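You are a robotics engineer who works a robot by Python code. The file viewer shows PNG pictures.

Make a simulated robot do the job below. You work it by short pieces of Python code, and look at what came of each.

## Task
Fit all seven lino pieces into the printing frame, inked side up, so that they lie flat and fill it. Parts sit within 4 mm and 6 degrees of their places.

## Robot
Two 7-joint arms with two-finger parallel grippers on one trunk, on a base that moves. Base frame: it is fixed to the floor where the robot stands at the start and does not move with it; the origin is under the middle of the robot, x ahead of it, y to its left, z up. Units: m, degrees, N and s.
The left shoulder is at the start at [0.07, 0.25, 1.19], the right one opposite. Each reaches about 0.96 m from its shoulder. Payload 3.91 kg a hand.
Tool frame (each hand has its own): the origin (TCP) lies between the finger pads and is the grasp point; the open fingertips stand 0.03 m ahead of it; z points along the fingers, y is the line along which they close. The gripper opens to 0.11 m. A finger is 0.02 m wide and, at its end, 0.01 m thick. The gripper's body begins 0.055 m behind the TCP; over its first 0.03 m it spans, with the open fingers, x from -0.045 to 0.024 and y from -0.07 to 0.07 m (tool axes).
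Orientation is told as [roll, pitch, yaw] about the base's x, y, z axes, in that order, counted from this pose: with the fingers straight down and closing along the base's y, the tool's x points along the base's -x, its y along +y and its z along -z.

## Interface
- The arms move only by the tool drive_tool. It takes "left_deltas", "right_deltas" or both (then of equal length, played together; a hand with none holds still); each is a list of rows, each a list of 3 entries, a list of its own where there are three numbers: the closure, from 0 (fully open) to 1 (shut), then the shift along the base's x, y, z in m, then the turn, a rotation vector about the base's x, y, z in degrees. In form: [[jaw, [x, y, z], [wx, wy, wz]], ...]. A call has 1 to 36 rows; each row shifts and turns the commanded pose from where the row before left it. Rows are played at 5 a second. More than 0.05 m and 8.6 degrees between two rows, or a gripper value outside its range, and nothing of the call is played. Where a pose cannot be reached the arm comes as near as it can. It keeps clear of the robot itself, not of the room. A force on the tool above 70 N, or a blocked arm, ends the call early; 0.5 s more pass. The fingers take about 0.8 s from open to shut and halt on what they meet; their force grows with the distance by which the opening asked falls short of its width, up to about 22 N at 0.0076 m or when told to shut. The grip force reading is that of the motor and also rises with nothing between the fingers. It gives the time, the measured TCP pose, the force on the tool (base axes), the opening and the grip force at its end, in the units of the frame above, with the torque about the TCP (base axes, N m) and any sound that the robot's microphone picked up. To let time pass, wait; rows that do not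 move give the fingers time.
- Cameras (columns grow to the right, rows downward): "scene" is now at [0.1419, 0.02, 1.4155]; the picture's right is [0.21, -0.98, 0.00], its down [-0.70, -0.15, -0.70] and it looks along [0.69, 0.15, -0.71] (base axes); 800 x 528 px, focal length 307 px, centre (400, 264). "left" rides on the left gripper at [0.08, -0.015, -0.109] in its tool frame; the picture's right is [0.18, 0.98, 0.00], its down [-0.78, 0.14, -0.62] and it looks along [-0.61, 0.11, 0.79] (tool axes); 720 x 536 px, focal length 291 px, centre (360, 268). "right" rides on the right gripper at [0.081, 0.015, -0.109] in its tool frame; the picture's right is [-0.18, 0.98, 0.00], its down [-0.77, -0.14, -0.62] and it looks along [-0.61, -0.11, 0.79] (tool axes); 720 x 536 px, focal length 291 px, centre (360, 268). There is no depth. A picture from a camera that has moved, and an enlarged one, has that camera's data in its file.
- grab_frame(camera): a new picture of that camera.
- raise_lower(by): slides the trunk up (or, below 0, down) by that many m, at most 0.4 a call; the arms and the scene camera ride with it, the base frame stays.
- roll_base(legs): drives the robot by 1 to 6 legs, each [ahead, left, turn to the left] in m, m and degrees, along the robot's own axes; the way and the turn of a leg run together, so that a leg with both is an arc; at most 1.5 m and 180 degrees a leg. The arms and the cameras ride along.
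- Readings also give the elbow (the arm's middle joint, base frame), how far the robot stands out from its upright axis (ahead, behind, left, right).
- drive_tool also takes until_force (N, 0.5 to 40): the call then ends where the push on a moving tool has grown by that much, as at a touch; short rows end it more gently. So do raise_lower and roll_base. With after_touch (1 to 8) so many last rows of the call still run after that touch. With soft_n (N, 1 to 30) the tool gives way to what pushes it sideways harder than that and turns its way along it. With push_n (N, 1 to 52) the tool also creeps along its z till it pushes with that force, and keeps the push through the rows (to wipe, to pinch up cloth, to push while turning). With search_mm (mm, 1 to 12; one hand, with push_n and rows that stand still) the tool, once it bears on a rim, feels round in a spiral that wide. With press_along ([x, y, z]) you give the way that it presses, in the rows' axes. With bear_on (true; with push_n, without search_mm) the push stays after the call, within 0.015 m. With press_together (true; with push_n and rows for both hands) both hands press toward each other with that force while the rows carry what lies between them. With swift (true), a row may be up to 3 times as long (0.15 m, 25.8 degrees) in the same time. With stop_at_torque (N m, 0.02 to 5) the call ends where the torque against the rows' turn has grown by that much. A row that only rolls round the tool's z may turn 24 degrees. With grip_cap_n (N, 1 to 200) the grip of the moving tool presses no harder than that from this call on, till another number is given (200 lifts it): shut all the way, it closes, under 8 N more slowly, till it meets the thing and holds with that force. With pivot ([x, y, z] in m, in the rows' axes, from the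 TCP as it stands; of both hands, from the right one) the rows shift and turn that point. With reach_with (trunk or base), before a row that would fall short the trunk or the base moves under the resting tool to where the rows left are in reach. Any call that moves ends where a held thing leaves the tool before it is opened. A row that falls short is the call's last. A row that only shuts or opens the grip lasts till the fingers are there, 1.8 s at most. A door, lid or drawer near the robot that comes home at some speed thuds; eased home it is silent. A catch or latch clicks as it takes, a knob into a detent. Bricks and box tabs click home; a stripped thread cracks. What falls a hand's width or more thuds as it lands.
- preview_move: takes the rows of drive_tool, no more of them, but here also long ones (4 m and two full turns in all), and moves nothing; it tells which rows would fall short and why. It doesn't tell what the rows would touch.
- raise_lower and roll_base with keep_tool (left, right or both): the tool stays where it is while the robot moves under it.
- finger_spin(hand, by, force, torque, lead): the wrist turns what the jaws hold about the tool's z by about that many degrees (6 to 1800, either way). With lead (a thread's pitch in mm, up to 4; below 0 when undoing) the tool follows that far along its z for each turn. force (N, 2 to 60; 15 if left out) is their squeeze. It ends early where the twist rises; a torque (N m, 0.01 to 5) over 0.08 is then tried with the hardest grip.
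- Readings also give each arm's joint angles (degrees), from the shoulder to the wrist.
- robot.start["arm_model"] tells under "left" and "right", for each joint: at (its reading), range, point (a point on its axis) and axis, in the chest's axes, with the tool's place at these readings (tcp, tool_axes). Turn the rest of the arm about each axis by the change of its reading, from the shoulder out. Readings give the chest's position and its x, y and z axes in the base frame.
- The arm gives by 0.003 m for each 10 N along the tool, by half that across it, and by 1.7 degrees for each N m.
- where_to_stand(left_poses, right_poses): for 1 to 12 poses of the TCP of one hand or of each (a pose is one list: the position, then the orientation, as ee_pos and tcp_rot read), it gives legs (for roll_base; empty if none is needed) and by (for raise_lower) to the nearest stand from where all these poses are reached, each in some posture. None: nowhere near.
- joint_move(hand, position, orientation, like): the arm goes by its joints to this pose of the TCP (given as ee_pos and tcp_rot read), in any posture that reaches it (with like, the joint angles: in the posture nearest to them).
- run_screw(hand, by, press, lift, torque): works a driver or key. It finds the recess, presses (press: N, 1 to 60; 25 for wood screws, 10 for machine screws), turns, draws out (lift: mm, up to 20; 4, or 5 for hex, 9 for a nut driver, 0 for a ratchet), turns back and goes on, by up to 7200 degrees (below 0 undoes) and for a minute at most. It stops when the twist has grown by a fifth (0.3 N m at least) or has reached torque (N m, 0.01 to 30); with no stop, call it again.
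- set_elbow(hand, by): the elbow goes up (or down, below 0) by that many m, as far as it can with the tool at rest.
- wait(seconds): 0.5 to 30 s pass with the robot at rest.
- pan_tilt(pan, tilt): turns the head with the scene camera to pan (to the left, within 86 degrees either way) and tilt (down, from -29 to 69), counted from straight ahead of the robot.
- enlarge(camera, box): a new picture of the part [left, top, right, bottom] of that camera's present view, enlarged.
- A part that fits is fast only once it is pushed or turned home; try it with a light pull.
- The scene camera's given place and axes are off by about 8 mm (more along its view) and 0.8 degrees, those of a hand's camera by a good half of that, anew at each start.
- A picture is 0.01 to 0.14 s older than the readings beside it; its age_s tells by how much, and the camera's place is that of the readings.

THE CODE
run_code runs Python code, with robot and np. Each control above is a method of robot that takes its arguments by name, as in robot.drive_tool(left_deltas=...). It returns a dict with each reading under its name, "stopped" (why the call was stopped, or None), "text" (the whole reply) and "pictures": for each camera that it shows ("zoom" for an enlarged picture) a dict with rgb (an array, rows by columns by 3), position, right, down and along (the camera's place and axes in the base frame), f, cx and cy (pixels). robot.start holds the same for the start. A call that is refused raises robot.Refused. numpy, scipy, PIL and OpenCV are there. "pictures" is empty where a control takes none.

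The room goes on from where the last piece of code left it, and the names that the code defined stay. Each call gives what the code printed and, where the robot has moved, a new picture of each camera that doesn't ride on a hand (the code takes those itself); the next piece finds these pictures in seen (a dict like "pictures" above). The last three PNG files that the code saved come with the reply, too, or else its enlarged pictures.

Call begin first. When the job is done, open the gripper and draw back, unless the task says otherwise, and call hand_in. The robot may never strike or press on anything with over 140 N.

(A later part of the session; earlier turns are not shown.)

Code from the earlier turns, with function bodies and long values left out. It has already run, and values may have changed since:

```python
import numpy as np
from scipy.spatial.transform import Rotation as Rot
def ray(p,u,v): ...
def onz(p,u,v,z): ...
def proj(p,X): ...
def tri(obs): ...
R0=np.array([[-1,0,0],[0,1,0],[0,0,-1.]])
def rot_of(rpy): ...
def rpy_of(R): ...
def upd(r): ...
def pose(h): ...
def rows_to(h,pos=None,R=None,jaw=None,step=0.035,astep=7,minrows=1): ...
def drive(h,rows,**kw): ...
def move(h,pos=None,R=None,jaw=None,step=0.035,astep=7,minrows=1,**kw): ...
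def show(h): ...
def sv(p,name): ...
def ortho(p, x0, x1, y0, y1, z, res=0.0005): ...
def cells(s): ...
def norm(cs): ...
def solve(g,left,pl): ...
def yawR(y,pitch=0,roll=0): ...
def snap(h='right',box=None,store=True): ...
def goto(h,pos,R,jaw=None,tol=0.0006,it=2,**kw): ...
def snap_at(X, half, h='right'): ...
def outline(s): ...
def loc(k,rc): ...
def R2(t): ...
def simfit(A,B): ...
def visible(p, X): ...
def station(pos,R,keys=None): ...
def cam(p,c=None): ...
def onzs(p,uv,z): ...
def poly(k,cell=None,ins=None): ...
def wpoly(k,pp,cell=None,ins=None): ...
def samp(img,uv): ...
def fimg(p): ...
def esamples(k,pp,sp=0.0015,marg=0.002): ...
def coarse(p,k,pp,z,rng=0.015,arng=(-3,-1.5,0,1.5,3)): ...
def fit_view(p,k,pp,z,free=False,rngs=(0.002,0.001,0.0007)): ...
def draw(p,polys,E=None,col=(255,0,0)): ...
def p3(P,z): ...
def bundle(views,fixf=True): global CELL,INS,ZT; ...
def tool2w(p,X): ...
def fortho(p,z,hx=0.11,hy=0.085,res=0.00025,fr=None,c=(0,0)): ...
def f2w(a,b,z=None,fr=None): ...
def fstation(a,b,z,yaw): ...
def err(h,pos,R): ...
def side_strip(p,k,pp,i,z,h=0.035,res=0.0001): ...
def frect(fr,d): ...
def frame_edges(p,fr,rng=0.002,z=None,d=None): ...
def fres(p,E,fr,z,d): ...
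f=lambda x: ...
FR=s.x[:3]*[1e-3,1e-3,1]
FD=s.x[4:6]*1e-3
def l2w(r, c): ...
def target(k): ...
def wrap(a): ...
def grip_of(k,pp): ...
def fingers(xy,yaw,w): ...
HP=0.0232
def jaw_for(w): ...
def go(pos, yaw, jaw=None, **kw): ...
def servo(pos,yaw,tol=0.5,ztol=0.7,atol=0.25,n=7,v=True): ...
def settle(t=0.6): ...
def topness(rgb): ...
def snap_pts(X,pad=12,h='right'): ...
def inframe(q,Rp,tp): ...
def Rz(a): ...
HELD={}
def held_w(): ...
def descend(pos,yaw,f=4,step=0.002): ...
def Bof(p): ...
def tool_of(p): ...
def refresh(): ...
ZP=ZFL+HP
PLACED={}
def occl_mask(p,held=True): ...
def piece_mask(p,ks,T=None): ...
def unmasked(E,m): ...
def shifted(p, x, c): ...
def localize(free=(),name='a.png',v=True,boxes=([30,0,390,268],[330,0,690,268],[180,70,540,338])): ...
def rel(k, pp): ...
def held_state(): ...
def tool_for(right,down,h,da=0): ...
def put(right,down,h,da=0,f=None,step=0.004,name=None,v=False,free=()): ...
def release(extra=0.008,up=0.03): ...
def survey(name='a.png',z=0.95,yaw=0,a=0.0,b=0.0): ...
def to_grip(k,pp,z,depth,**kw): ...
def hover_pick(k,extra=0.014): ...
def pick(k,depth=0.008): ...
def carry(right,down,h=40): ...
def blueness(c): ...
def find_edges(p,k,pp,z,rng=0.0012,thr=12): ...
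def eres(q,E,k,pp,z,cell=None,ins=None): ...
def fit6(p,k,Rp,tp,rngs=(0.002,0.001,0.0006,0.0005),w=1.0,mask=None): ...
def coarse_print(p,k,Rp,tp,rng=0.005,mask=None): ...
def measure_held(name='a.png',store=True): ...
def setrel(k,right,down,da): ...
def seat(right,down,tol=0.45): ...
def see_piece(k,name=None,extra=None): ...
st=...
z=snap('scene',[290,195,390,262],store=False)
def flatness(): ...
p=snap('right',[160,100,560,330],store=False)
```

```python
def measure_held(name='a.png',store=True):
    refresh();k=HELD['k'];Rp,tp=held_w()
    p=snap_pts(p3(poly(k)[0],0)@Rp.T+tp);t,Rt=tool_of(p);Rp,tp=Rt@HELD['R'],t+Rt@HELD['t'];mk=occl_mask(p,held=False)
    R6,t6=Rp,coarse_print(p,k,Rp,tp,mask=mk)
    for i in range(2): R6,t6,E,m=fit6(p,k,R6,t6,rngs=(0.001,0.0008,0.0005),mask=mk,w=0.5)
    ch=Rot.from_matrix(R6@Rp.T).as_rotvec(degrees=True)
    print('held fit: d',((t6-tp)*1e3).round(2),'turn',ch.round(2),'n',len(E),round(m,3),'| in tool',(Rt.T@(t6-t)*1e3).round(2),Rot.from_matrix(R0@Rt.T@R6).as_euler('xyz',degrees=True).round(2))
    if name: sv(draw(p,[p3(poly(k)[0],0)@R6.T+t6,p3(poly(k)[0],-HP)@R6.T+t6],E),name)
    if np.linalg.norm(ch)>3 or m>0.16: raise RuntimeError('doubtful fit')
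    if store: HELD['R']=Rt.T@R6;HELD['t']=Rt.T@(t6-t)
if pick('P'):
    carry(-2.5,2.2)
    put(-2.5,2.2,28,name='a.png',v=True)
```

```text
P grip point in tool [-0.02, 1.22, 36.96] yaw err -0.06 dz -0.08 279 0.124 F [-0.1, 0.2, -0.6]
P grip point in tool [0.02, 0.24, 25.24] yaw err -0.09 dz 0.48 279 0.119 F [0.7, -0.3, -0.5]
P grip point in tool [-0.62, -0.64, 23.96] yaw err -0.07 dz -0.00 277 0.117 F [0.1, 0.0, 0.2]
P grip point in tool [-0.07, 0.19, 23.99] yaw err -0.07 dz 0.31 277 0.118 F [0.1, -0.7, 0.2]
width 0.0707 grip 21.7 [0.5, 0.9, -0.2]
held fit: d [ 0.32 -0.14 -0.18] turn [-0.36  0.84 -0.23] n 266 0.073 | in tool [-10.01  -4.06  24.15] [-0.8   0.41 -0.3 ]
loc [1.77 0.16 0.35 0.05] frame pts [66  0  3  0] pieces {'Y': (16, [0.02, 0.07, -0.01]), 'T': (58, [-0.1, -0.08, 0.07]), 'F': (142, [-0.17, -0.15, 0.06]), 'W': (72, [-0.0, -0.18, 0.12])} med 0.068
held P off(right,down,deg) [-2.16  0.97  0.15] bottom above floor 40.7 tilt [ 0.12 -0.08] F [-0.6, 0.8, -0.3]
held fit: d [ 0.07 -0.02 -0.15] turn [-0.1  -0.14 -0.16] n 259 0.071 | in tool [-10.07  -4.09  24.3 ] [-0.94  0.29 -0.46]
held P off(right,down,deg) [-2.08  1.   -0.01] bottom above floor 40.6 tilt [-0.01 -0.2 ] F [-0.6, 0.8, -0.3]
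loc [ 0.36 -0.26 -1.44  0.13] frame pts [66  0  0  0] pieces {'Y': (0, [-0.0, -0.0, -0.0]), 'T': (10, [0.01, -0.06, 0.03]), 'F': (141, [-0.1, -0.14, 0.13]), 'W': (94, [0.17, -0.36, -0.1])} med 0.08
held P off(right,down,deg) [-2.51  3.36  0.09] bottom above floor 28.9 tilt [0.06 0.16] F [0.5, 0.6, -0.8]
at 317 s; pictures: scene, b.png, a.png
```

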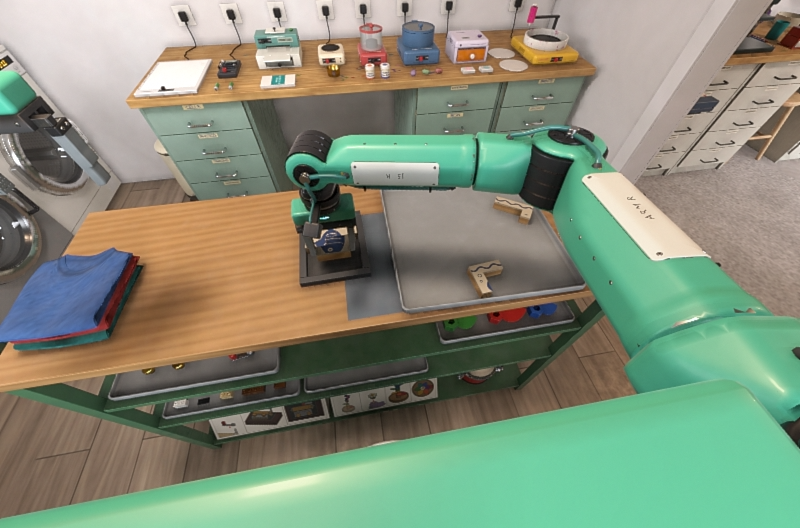

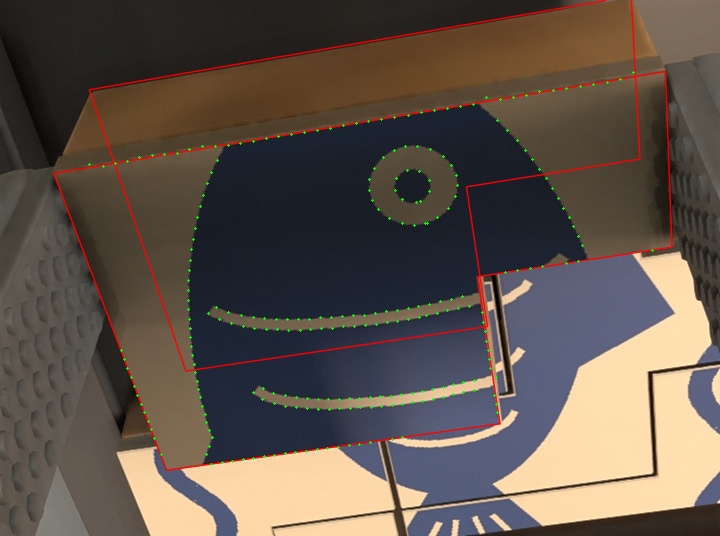

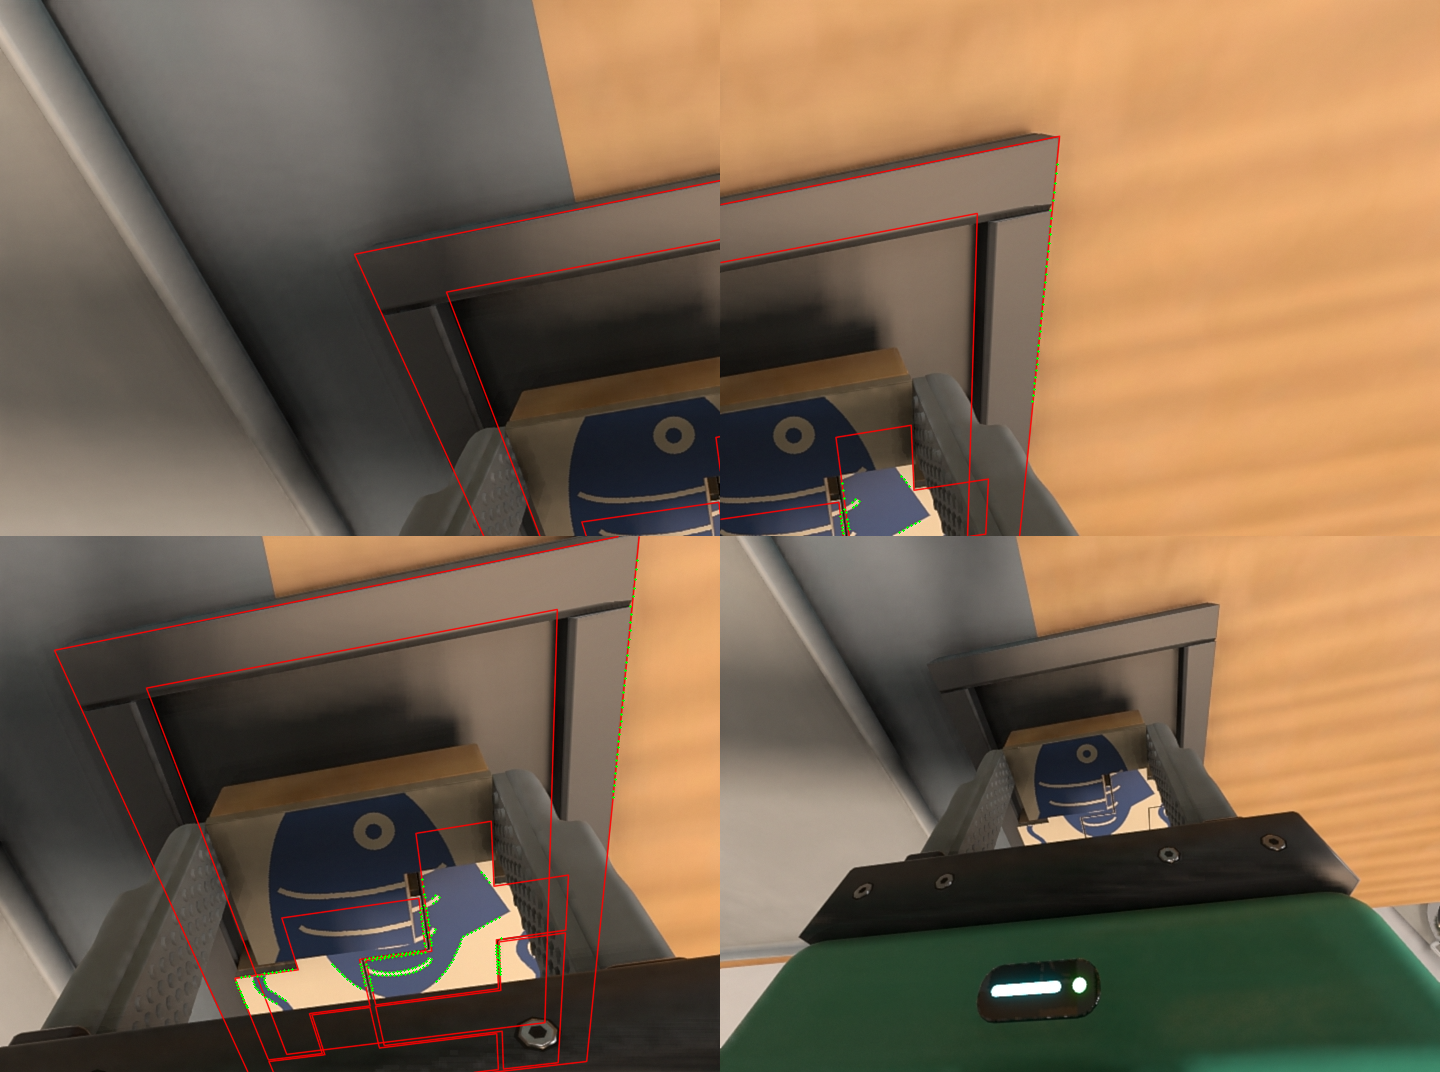

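```python
st=put(-2.2,2.0,16,f=3,step=0.002)
if not st: st=put(-2,1.8,3,f=3,step=0.002)
if not st:
    put(0.2,0.2,2.5,f=3,step=0.001)
    seat(0.9,0.0)
    release();survey(a=0.0)
```

```text
held P off(right,down,deg) [-3.25  1.78  0.01] bottom above floor 16.2 tilt [-0.11  0.22] F [-0.6, -0.5, -0.8]
held P off(right,down,deg) [-0.86  2.02 -0.08] bottom above floor 2.9 tilt [-0.18 -0.16] F [-0.2, 0.1, -0.5]
held P off(right,down,deg) [ 0.15  0.6  -0.01] bottom above floor 2.7 tilt [ 0.28 -0.21] F [-0.6, -0.2, -0.4]
held P off(right,down,deg) [ 0.19 -0.69 -0.01] bottom above floor 1.2 tilt [-0.13  0.25] F [0.6, 0.1, -0.6]
STOPPED stopped in row 4 (right hand): the force on the tool changed by as much as was asked; the commanded pose now lies on the row's line, as far along as the tool got
held P off(right,down,deg) [ 0.75 -0.78  0.  ] bottom above floor 1.2 tilt [-0.15  0.23] F [-0.4, 1.4, 0.4]
held P off(right,down,deg) [ 0.61 -0.83  0.04] bottom above floor 1.2 tilt [ 0.22 -0.24] F [-0.4, -1.2, 0.7]
held P off(right,down,deg) [ 1.3   0.83 -0.02] bottom above floor 0.8 tilt [0.03 0.02] F [-0.4, 0.3, 3.1]
open 0.079 [0.1, 0.1, -1.1] []
Y [0.48 0.47 0.44]
T [ 0.23 -0.79  0.02]
F [ 0.67 -0.84  0.43]
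W [0.98 0.13 0.25]
P [1.1  1.02 0.29]
at 334 s; pictures: scene, a.png
```

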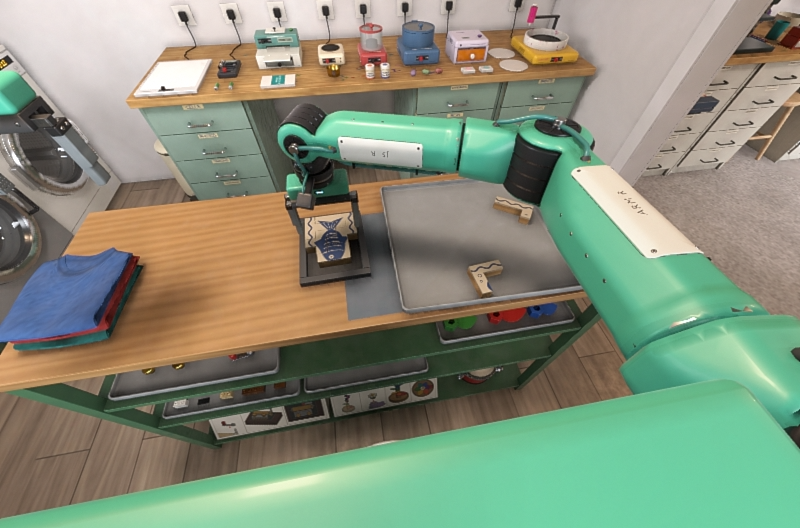

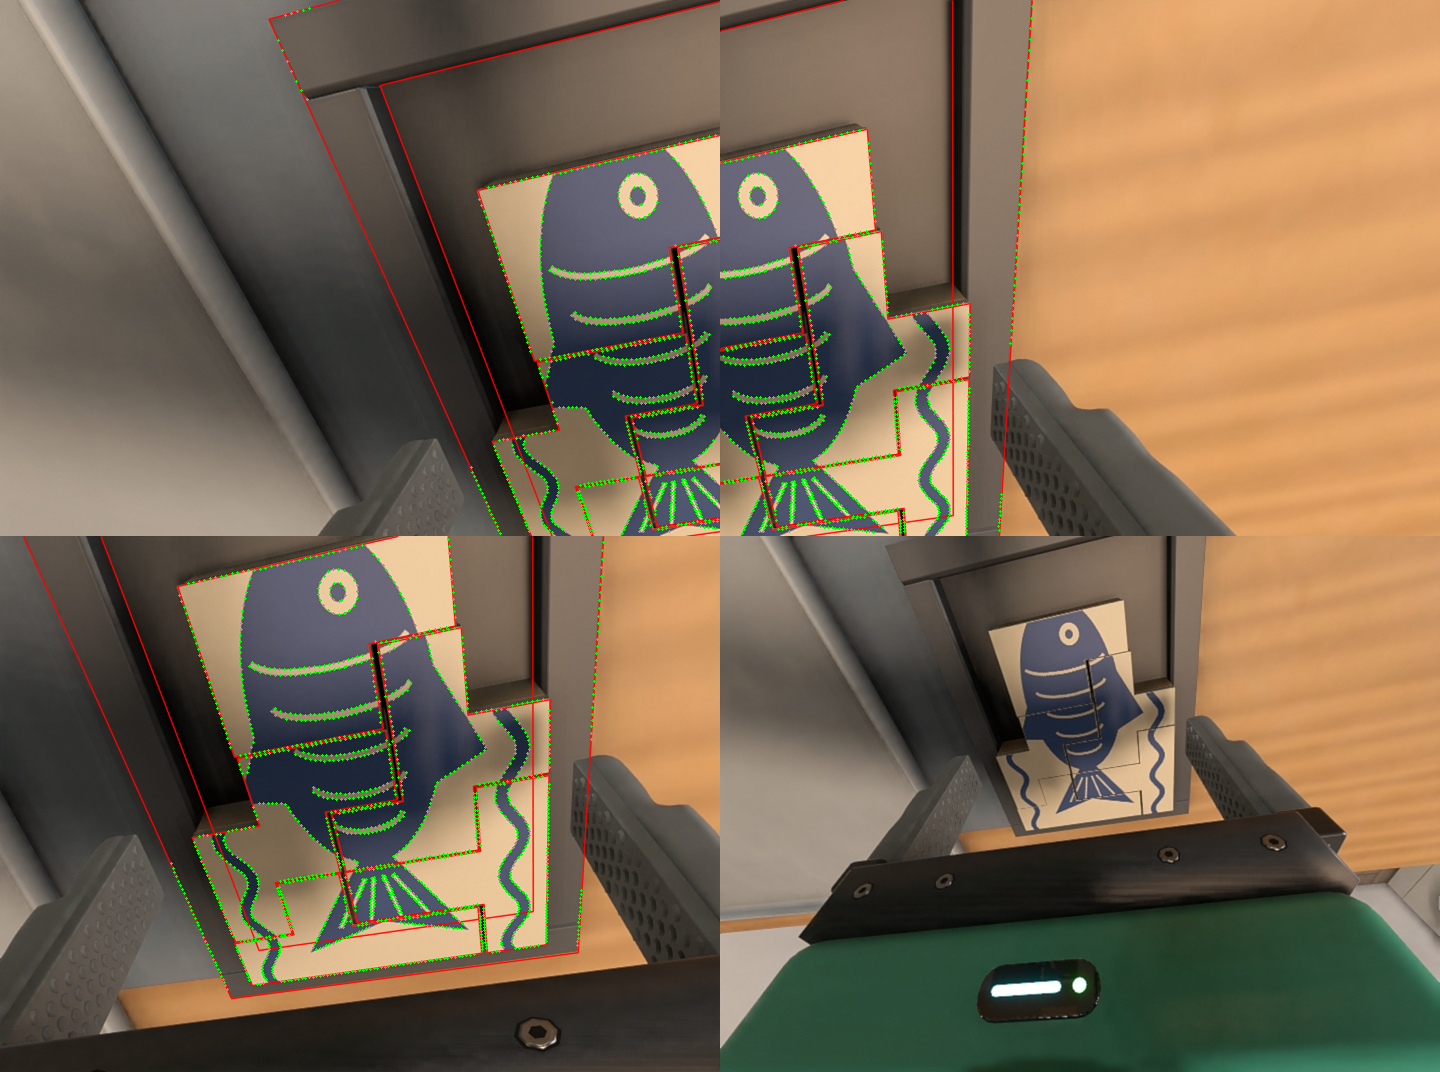

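```python
hover_pick('L',extra=0.012)
```

```text
L grip point in tool [0.85, -0.69, 51.88] yaw err 0.11 dz 0.77 304 0.063 F [0.8, 0.3, -0.1]
L grip point in tool [0.65, 0.2, 36.62] yaw err 0.09 dz -0.37 303 0.06 F [0.6, -1.2, 0.0]
right pos [0.8240718908816693, -0.1299156468497795, 0.914135196091201] rot [0.1394691543781484, -0.32507650779197966, -112.9300265869876] F [0.6, -1.2, 0.0] w 0.0587 gf 0.1 q [78.1, 56.6, -85.1, 81.9, -96.1, 84.2, -29.9] t 343.4
at 343 s; pictures: scene, a.png
```

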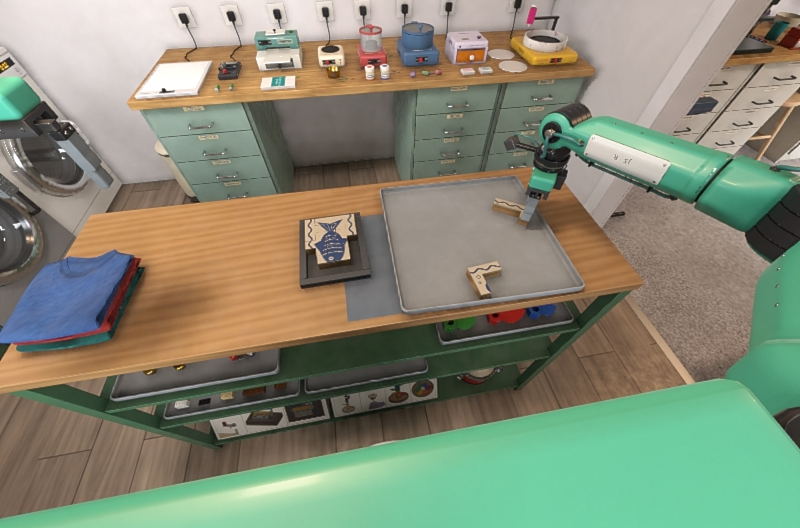

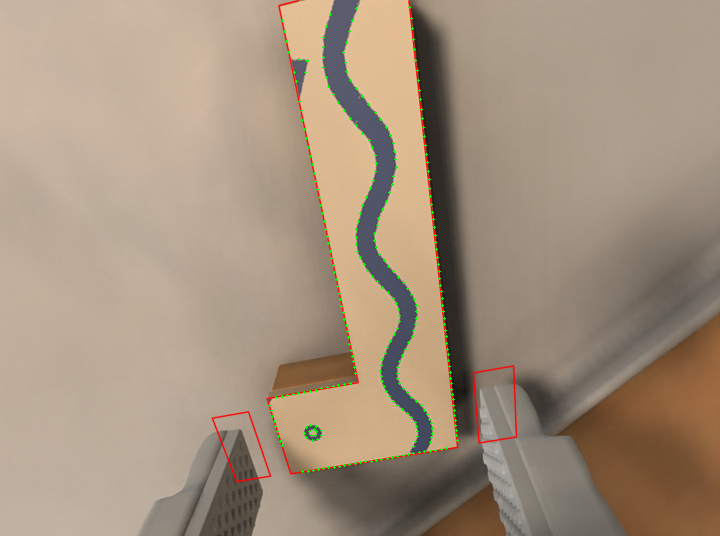

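```python
if pick('L',depth=0.0098):
    carry(-1.8,2.8)
    put(-1.8,2.8,29,name='a.png',v=True)
```

```text
L grip point in tool [0.65, 0.21, 36.63] yaw err 0.10 dz -0.38 303 0.061 F [0.6, -1.2, 0.0]
L grip point in tool [0.08, 0.37, 23.13] yaw err -0.39 dz 0.38 302 0.062 F [0.0, -0.4, -0.1]
L grip point in tool [-0.47, -0.51, 22.13] yaw err 0.13 dz -0.08 298 0.063 F [0.5, 0.3, 1.0]
L grip point in tool [-0.3, 0.53, 21.1] yaw err 0.14 dz 0.19 303 0.062 F [-0.6, 0.7, -0.9]
L grip point in tool [0.48, 0.05, 22.14] yaw err 0.13 dz 0.76 297 0.062 F [0.1, -0.5, -1.3]
width 0.0465 grip 22.1 [0.1, 0.3, 0.3]
held fit: d [-0.2  -0.35 -0.43] turn [ 0.1   0.72 -0.26] n 265 0.064 | in tool [30.09  7.64 22.54] [-0.21  0.31 89.87]
loc [-0.5   1.35 -0.34  0.09] frame pts [79 36 44  0] pieces {'Y': (0, [0.0, -0.0, -0.0]), 'T': (49, [-0.02, -0.15, 0.06]), 'F': (290, [-0.07, -0.36, 0.07]), 'W': (131, [-0.05, -0.1, 0.04]), 'P': (359, [-0.06, -0.42, 0.19])} med 0.056
held L off(right,down,deg) [-2.26  2.1  -0.09] bottom above floor 37.4 tilt [-0.16  0.2 ] F [-0.4, -0.5, -0.4]
held fit: d [ 0.13 -0.02  0.52] turn [ 0.19 -0.66 -0.06] n 248 0.072 | in tool [30.21  7.69 22.01] [ 0.48  0.35 89.82]
held L off(right,down,deg) [-2.14  2.15 -0.15] bottom above floor 37.9 tilt [0.53 0.23] F [-0.4, -0.5, -0.4]
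loc [-0.95  0.71 -0.39  0.05] frame pts [73 38 47  0] pieces {'Y': (0, [0.0, -0.0, 0.0]), 'T': (48, [0.01, -0.13, 0.05]), 'F': (278, [0.0, -0.32, 0.08]), 'W': (154, [0.07, -0.13, 0.03]), 'P': (368, [0.03, -0.37, 0.23])} med 0.054
held L off(right,down,deg) [-1.8   3.02 -0.1 ] bottom above floor 28.4 tilt [-0.21 -0.23] F [0.0, 0.2, -0.2]
at 363 s; pictures: scene, b.png, a.png
```

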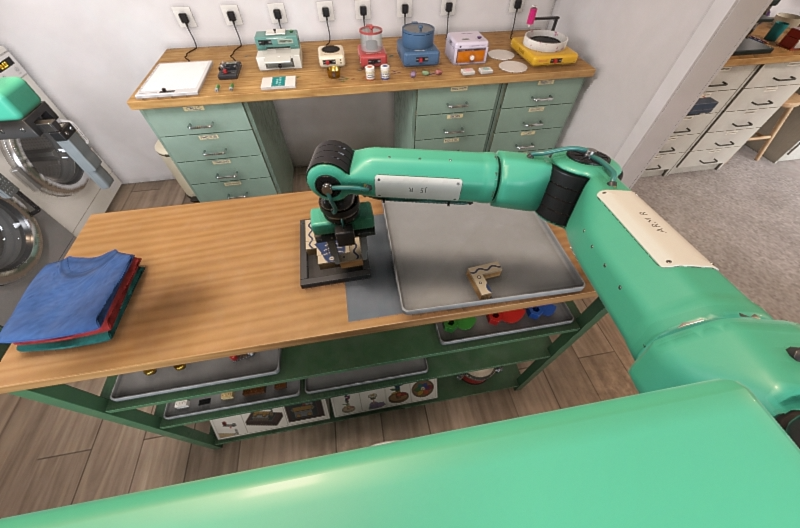

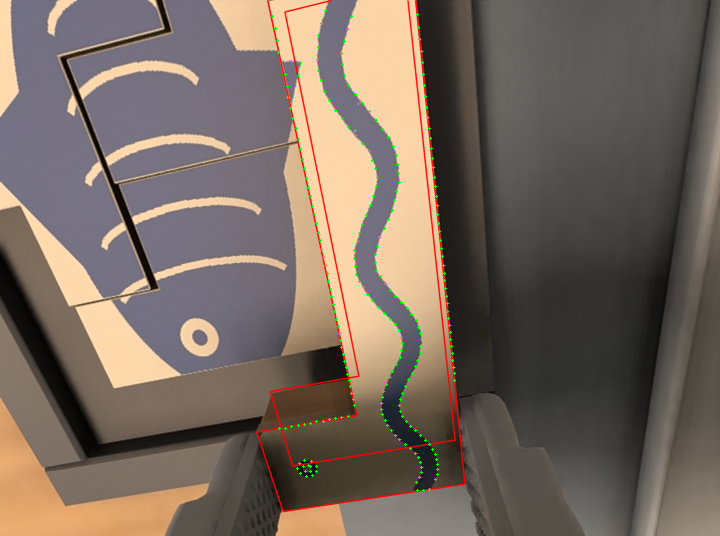

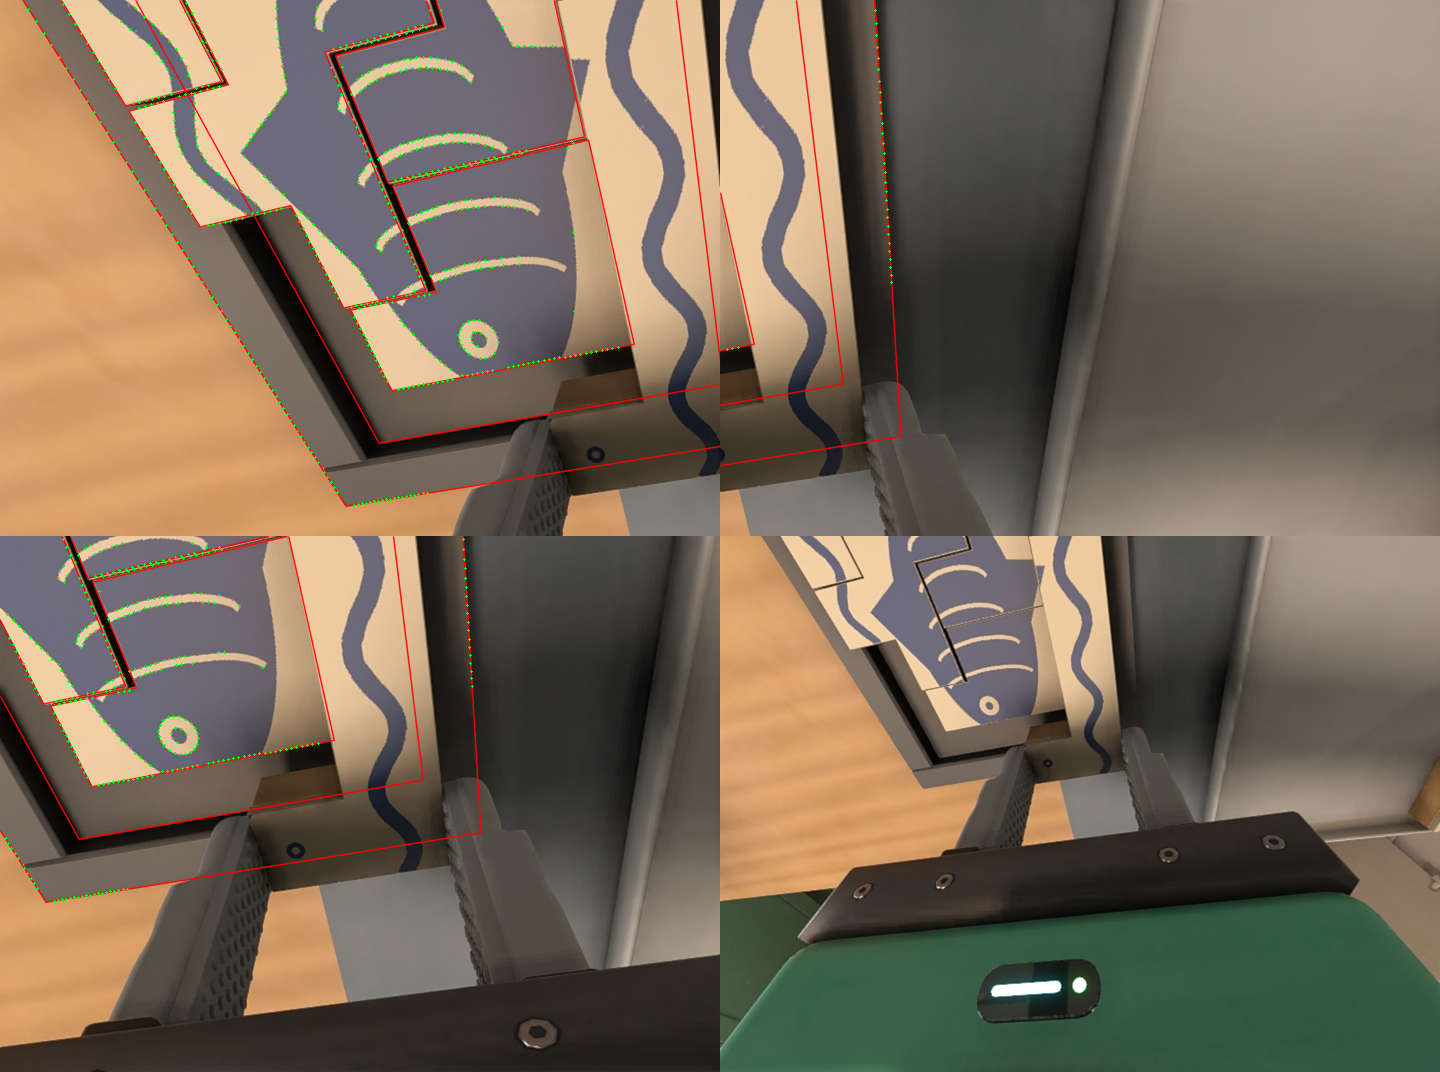

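```python
st=put(-1.6,3.0,16,f=3,step=0.002)
if not st: st=put(0.1,0.2,15,f=3,step=0.001,free=('P',));print(rel('P',PLACED['P']))
if not st: st=put(0.1,0.2,13,f=3,step=0.001,free=('P',),name='a.png');print(rel('P',PLACED['P']))
measure_held('b.png',store=False)
```

```text
held L off(right,down,deg) [-2.27  3.03 -0.12] bottom above floor 16.7 tilt [-0.24  0.22] F [0.3, -0.2, 0.6]
held L off(right,down,deg) [ 0.34  0.99 -0.14] bottom above floor 14.3 tilt [0.26 0.04] F [1.0, 0.2, -0.3]
[1.04 1.17 0.35]
held L off(right,down,deg) [ 0.52 -0.3   0.39] bottom above floor 13.1 tilt [0.19 0.04] F [-1.1, 0.5, -0.1]
[0.93 0.03 0.54]
held fit: d [ 0.02  0.   -0.01] turn [-0.5   0.11 -0.  ] n 246 0.083 | in tool [30.23  7.69 22.02] [ 0.25 -0.11 89.81]
at 368 s; pictures: scene, a.png, b.png
```

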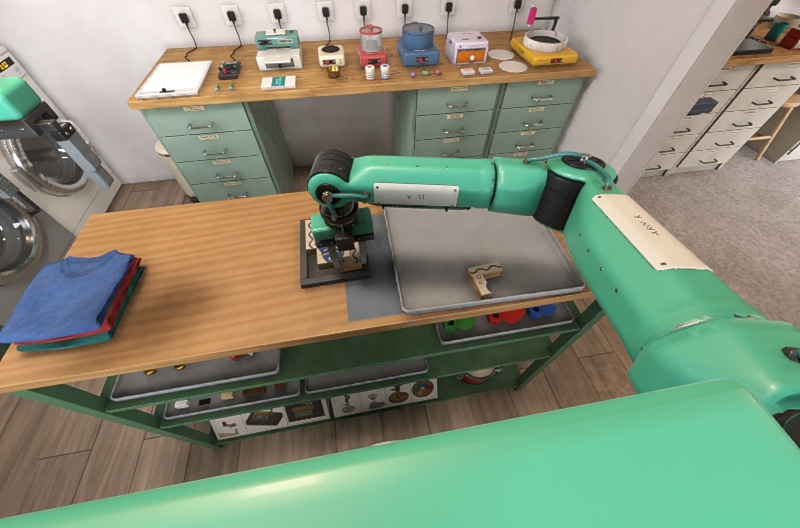

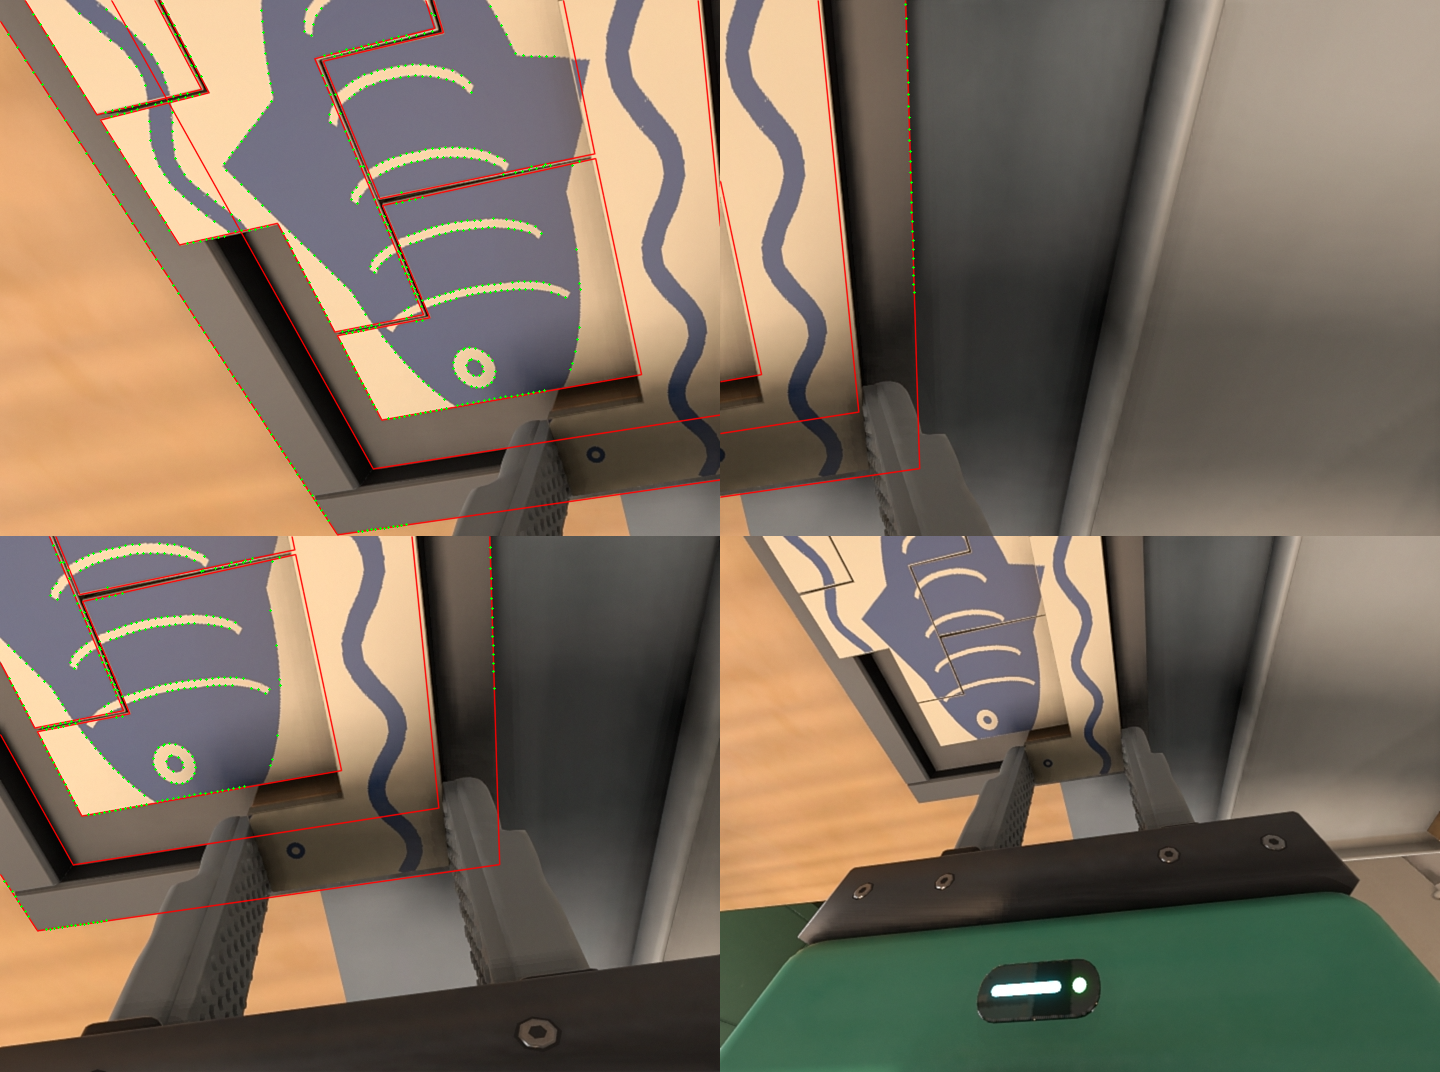

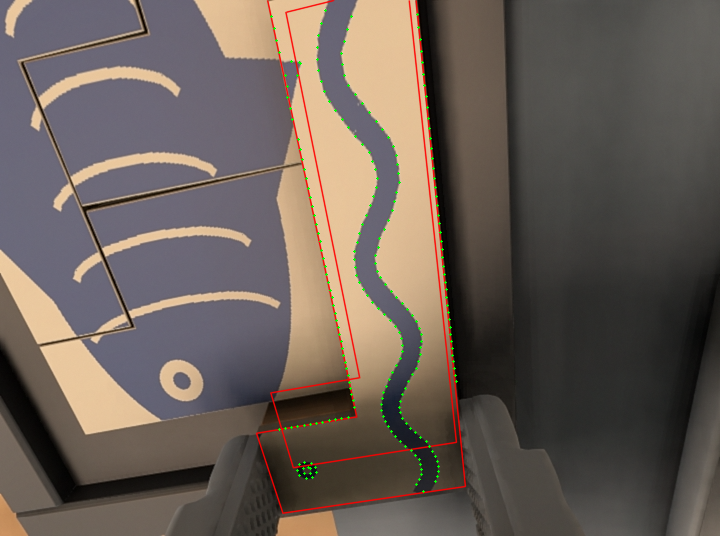

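```python
st=put(0.4,0.3,8,f=3,step=0.001,free=('P',))
if not st: st=put(0.4,0.4,2,f=3,step=0.0015,free=('P',))
if not st: st=put(0.4,0.5,-2,f=2.5,step=0.001,free=('P',),name='a.png',v=True)
print(rel('P',PLACED['P']));measure_held(None,store=False)
```

```text
held L off(right,down,deg) [-0.97 -0.24 -0.26] bottom above floor 7.3 tilt [ 0.21 -0.11] F [0.7, 0.4, -0.8]
held L off(right,down,deg) [ 0.32  0.9  -0.23] bottom above floor 1.5 tilt [-0.44  0.08] F [0.3, 0.0, -0.2]
STOPPED stopped in row 3 (right hand): the force on the tool changed by as much as was asked; the commanded pose now lies on the row's line, as far along as the tool got
loc [-0.97  0.92 -1.21  0.01] frame pts [55 98 39  0] pieces {'Y': (0, [-0.0, -0.0, -0.0]), 'T': (37, [-0.07, -0.24, 0.14]), 'F': (259, [-0.22, -0.51, -0.06]), 'W': (168, [-0.32, 0.21, -0.28]), 'P': (457, [0.02, 0.03, -0.02])} med 0.073
held L off(right,down,deg) [0.06 0.43 0.19] bottom above floor 1.0 tilt [-0.32 -0.09] F [-0.5, -0.2, 0.6]
[0.57 0.02 0.25]
held fit: d [0.12 0.04 0.44] turn [-0.67 -0.28  0.02] n 257 0.054 | in tool [30.33  7.68 21.57] [ 0.59 -0.37 89.83]
at 373 s; pictures: scene, a.png
```

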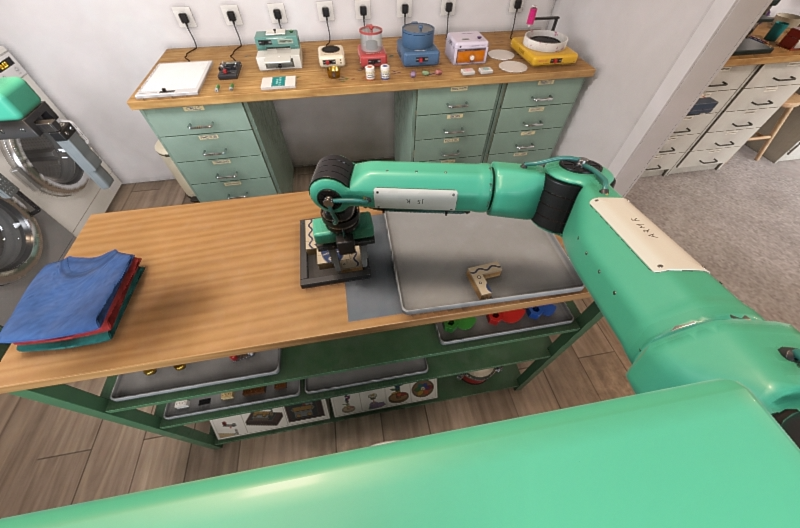

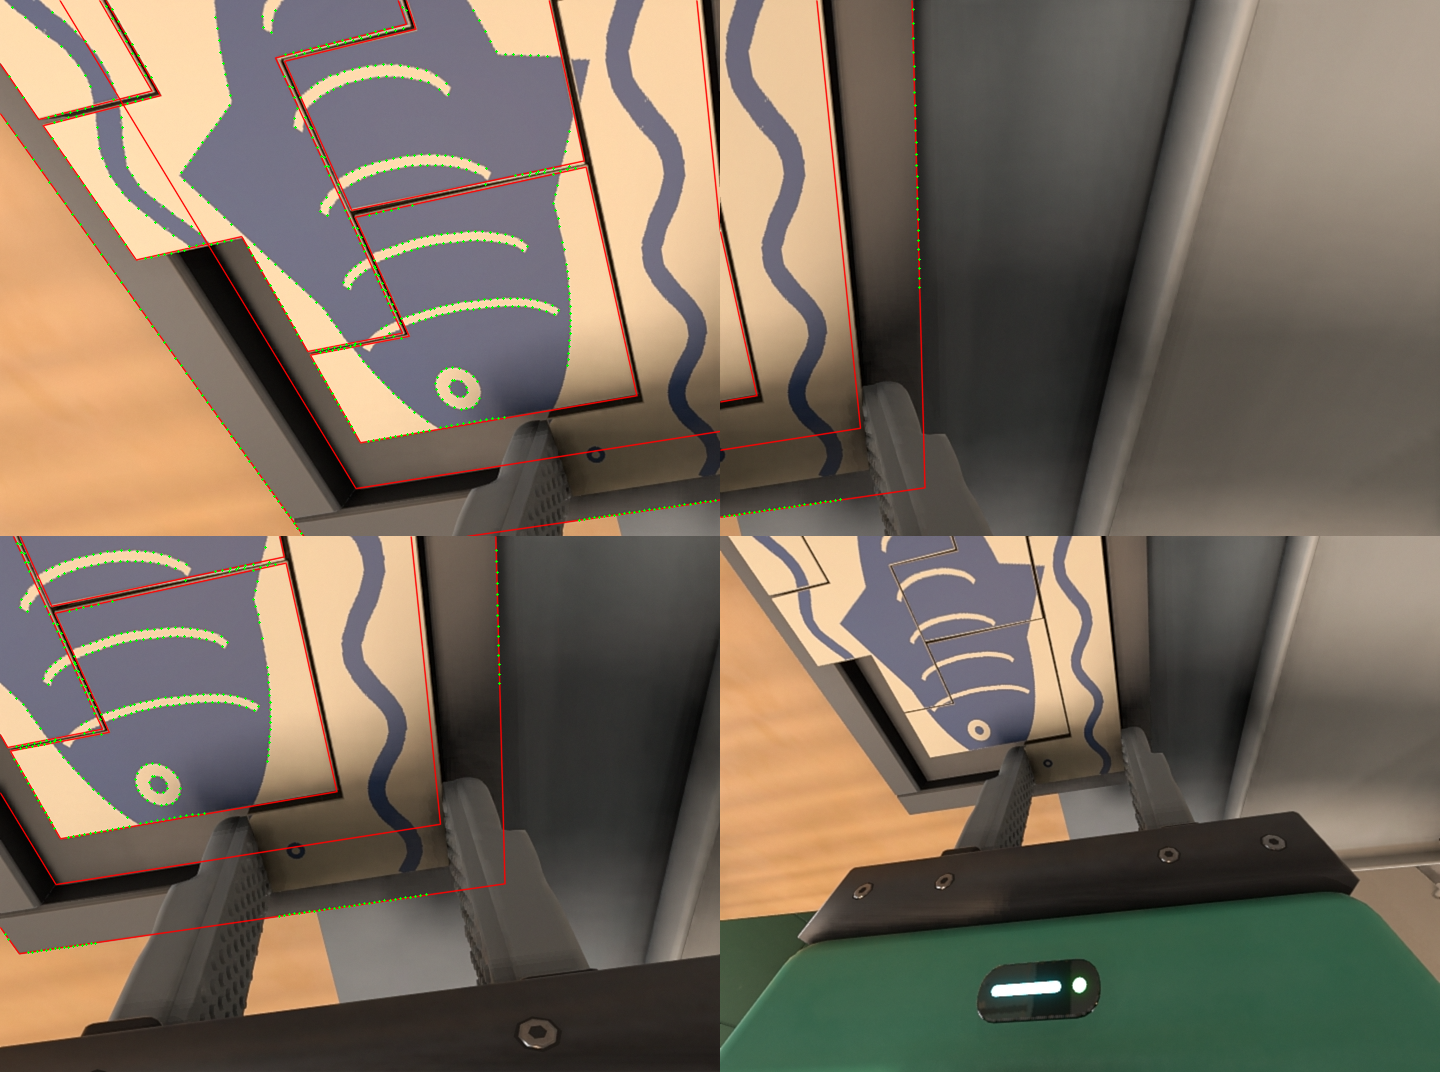

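```python
release(extra=0.006)
survey(a=0.0,yaw=-180,name='b.png',z=0.96)
survey(a=0.0,yaw=-90,name=None,z=0.96,b=-0.02)
survey(a=-0.005,yaw=0,z=0.96)
```

```text
open 0.0532 [-0.6, 0.6, -0.1] []
Y [ 0.05  0.56 -0.08]
T [-0.08 -0.56 -0.04]
F [ 0.27 -0.59  0.43]
W [ 0.52 -0.39 -0.51]
P [ 0.6  -0.25  0.39]
L [0.61 0.21 0.21]
Y [ 0.96  0.51 -0.16]
T [ 0.91 -0.49 -0.08]
F [ 1.24 -0.52  0.41]
W [ 1.4  -0.28 -0.51]
P [ 1.23 -0.05  0.32]
L [1.1  0.56 0.4 ]
Y [-0.59  0.18  0.32]
T [-0.95 -0.86  0.05]
F [-0.4  -0.88  0.39]
W [-0.08 -0.57 -0.52]
P [-0.04 -0.57  0.39]
L [-0.21  0.09  0.3 ]
at 387 s; pictures: scene, b.png, a.png
```

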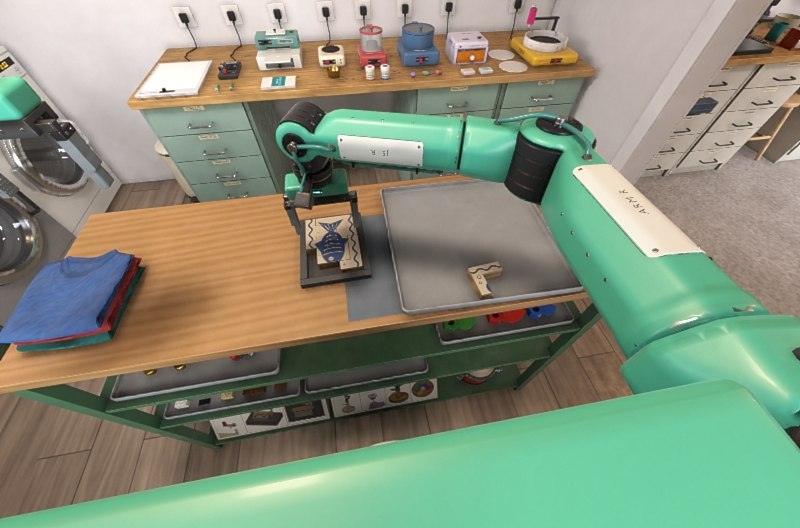

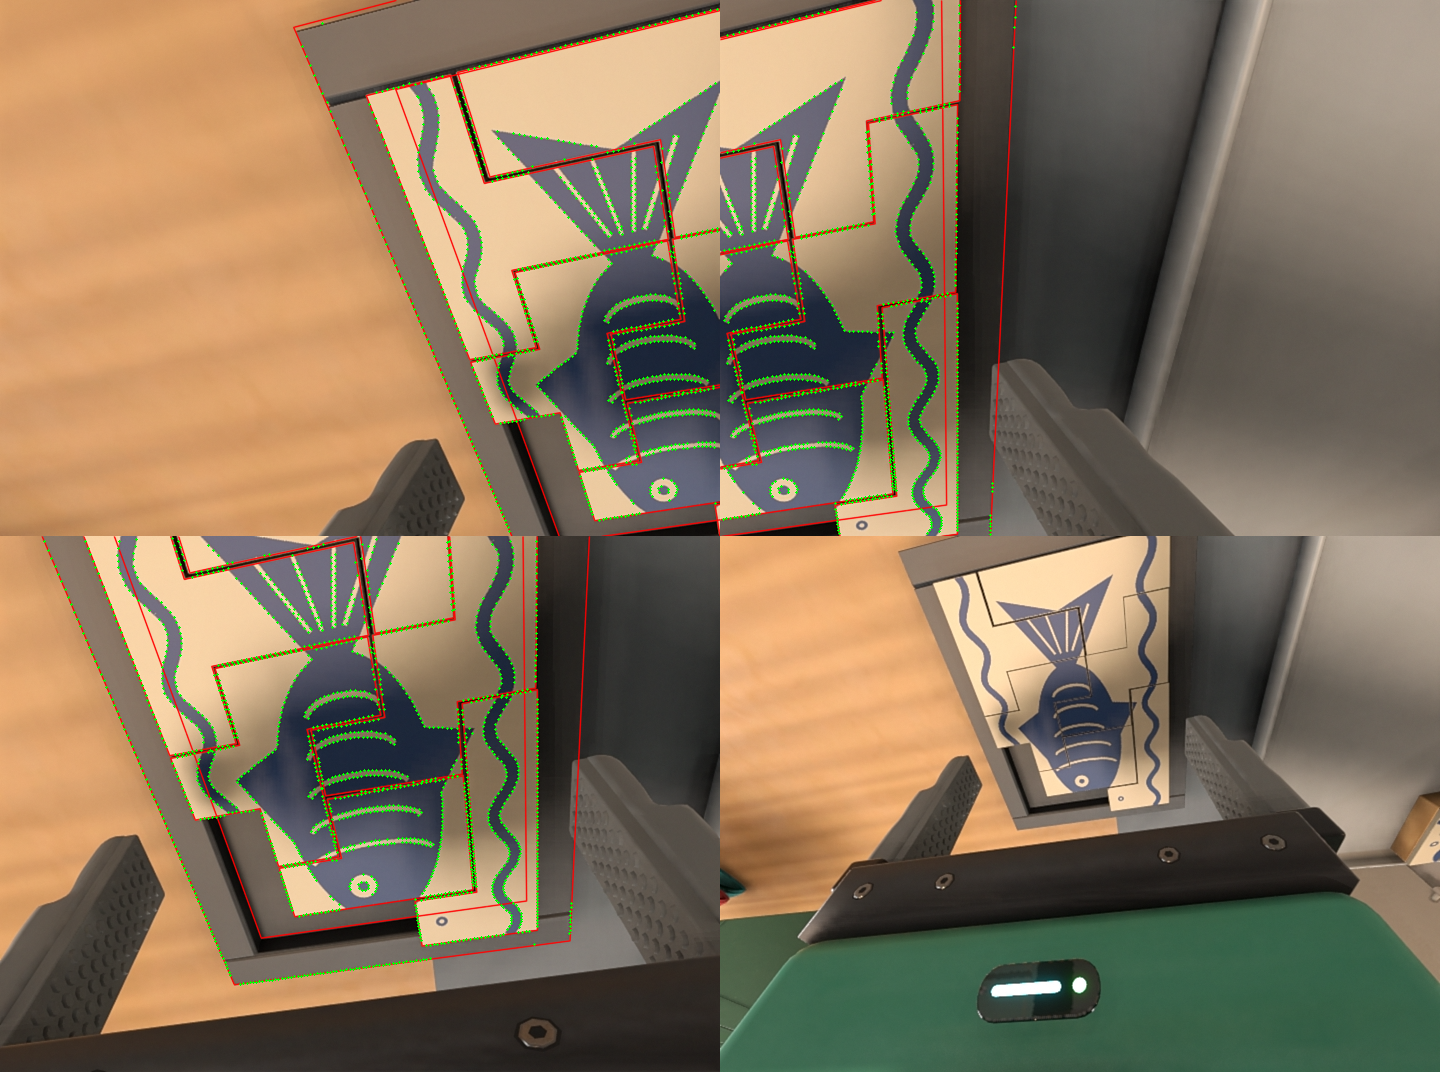

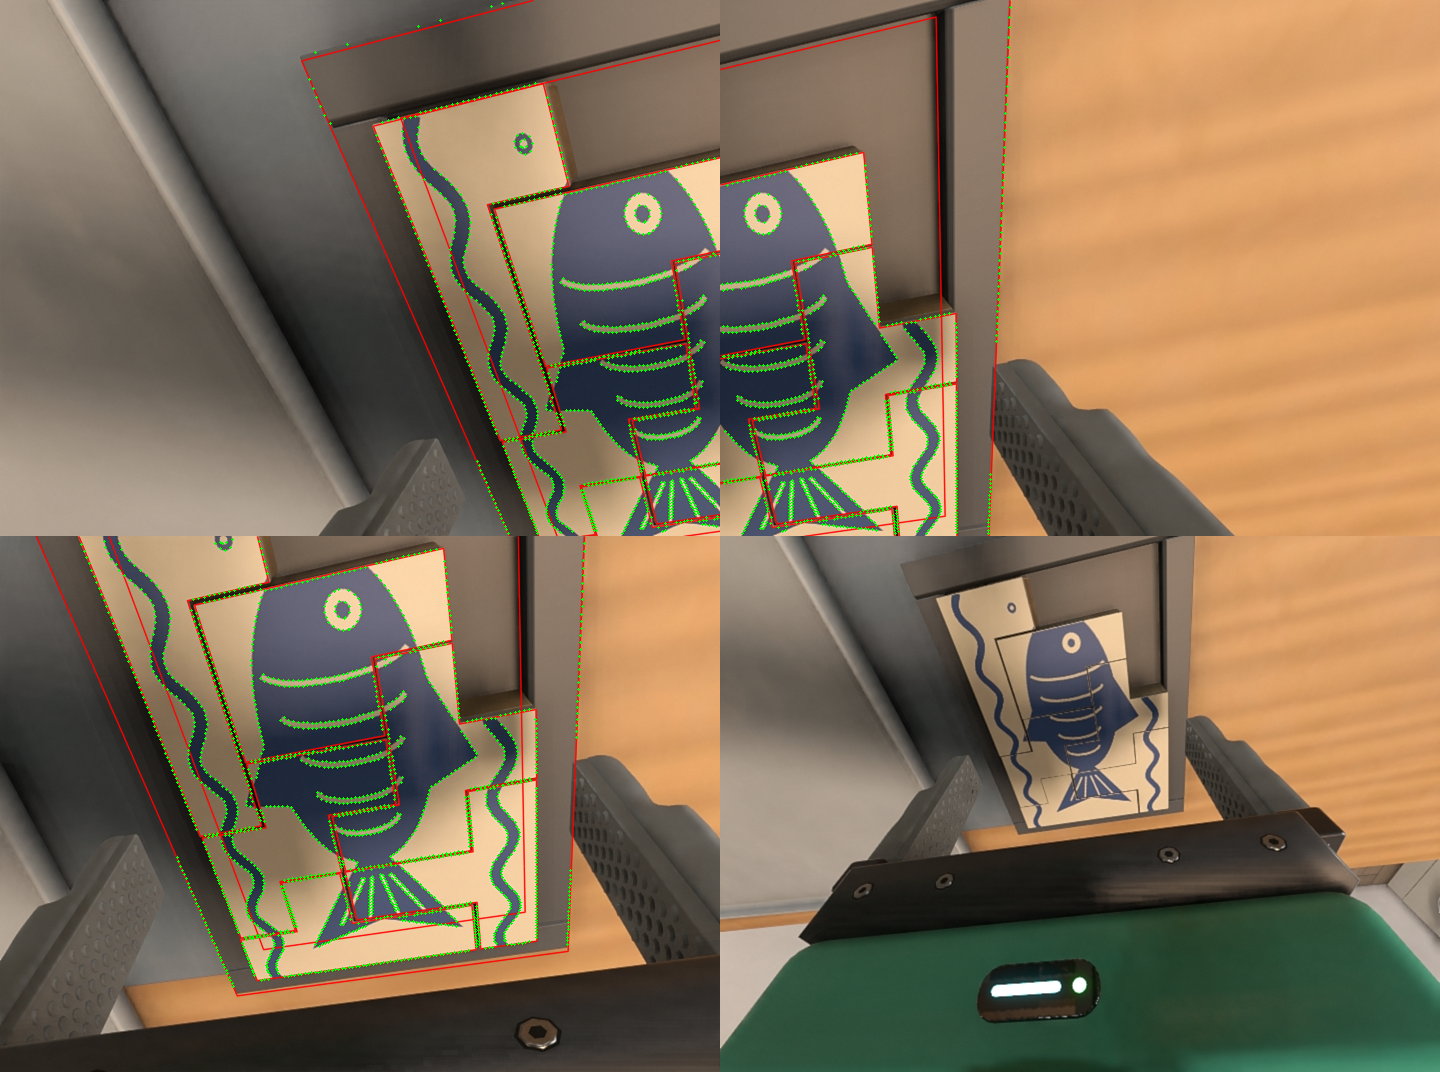

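```python
for k,v in {'Y':(0.96,0.45,0),'T':(0.9,-0.65,-0.03),'F':(1.24,-0.7,0.41),'W':(1.4,-0.42,-0.51),'P':(1.25,-0.33,0.37),'L':(1.1,0.25,0.3)}.items(): setrel(k,*v)
hover_pick('V',extra=0.012)
```

```text
V grip point in tool [-0.36, 1.0, 50.07] yaw err 0.07 dz -0.09 342 0.049 F [0.2, 0.0, 0.3]
V grip point in tool [-0.17, -0.08, 36.86] yaw err 0.06 dz 0.47 342 0.046 F [0.8, -0.5, 0.0]
right pos [0.6448380127450086, -0.0034661877153301934, 0.9152124680808428] rot [-0.3097115031835612, 0.056076917980650474, -72.03696183872066] F [0.8, -0.5, 0.0] w 0.0345 gf 0.0 q [80.0, 58.8, -91.2, 117.9, -99.0, 83.9, -36.4] t 394.1
at 394 s; pictures: scene, a.png
```

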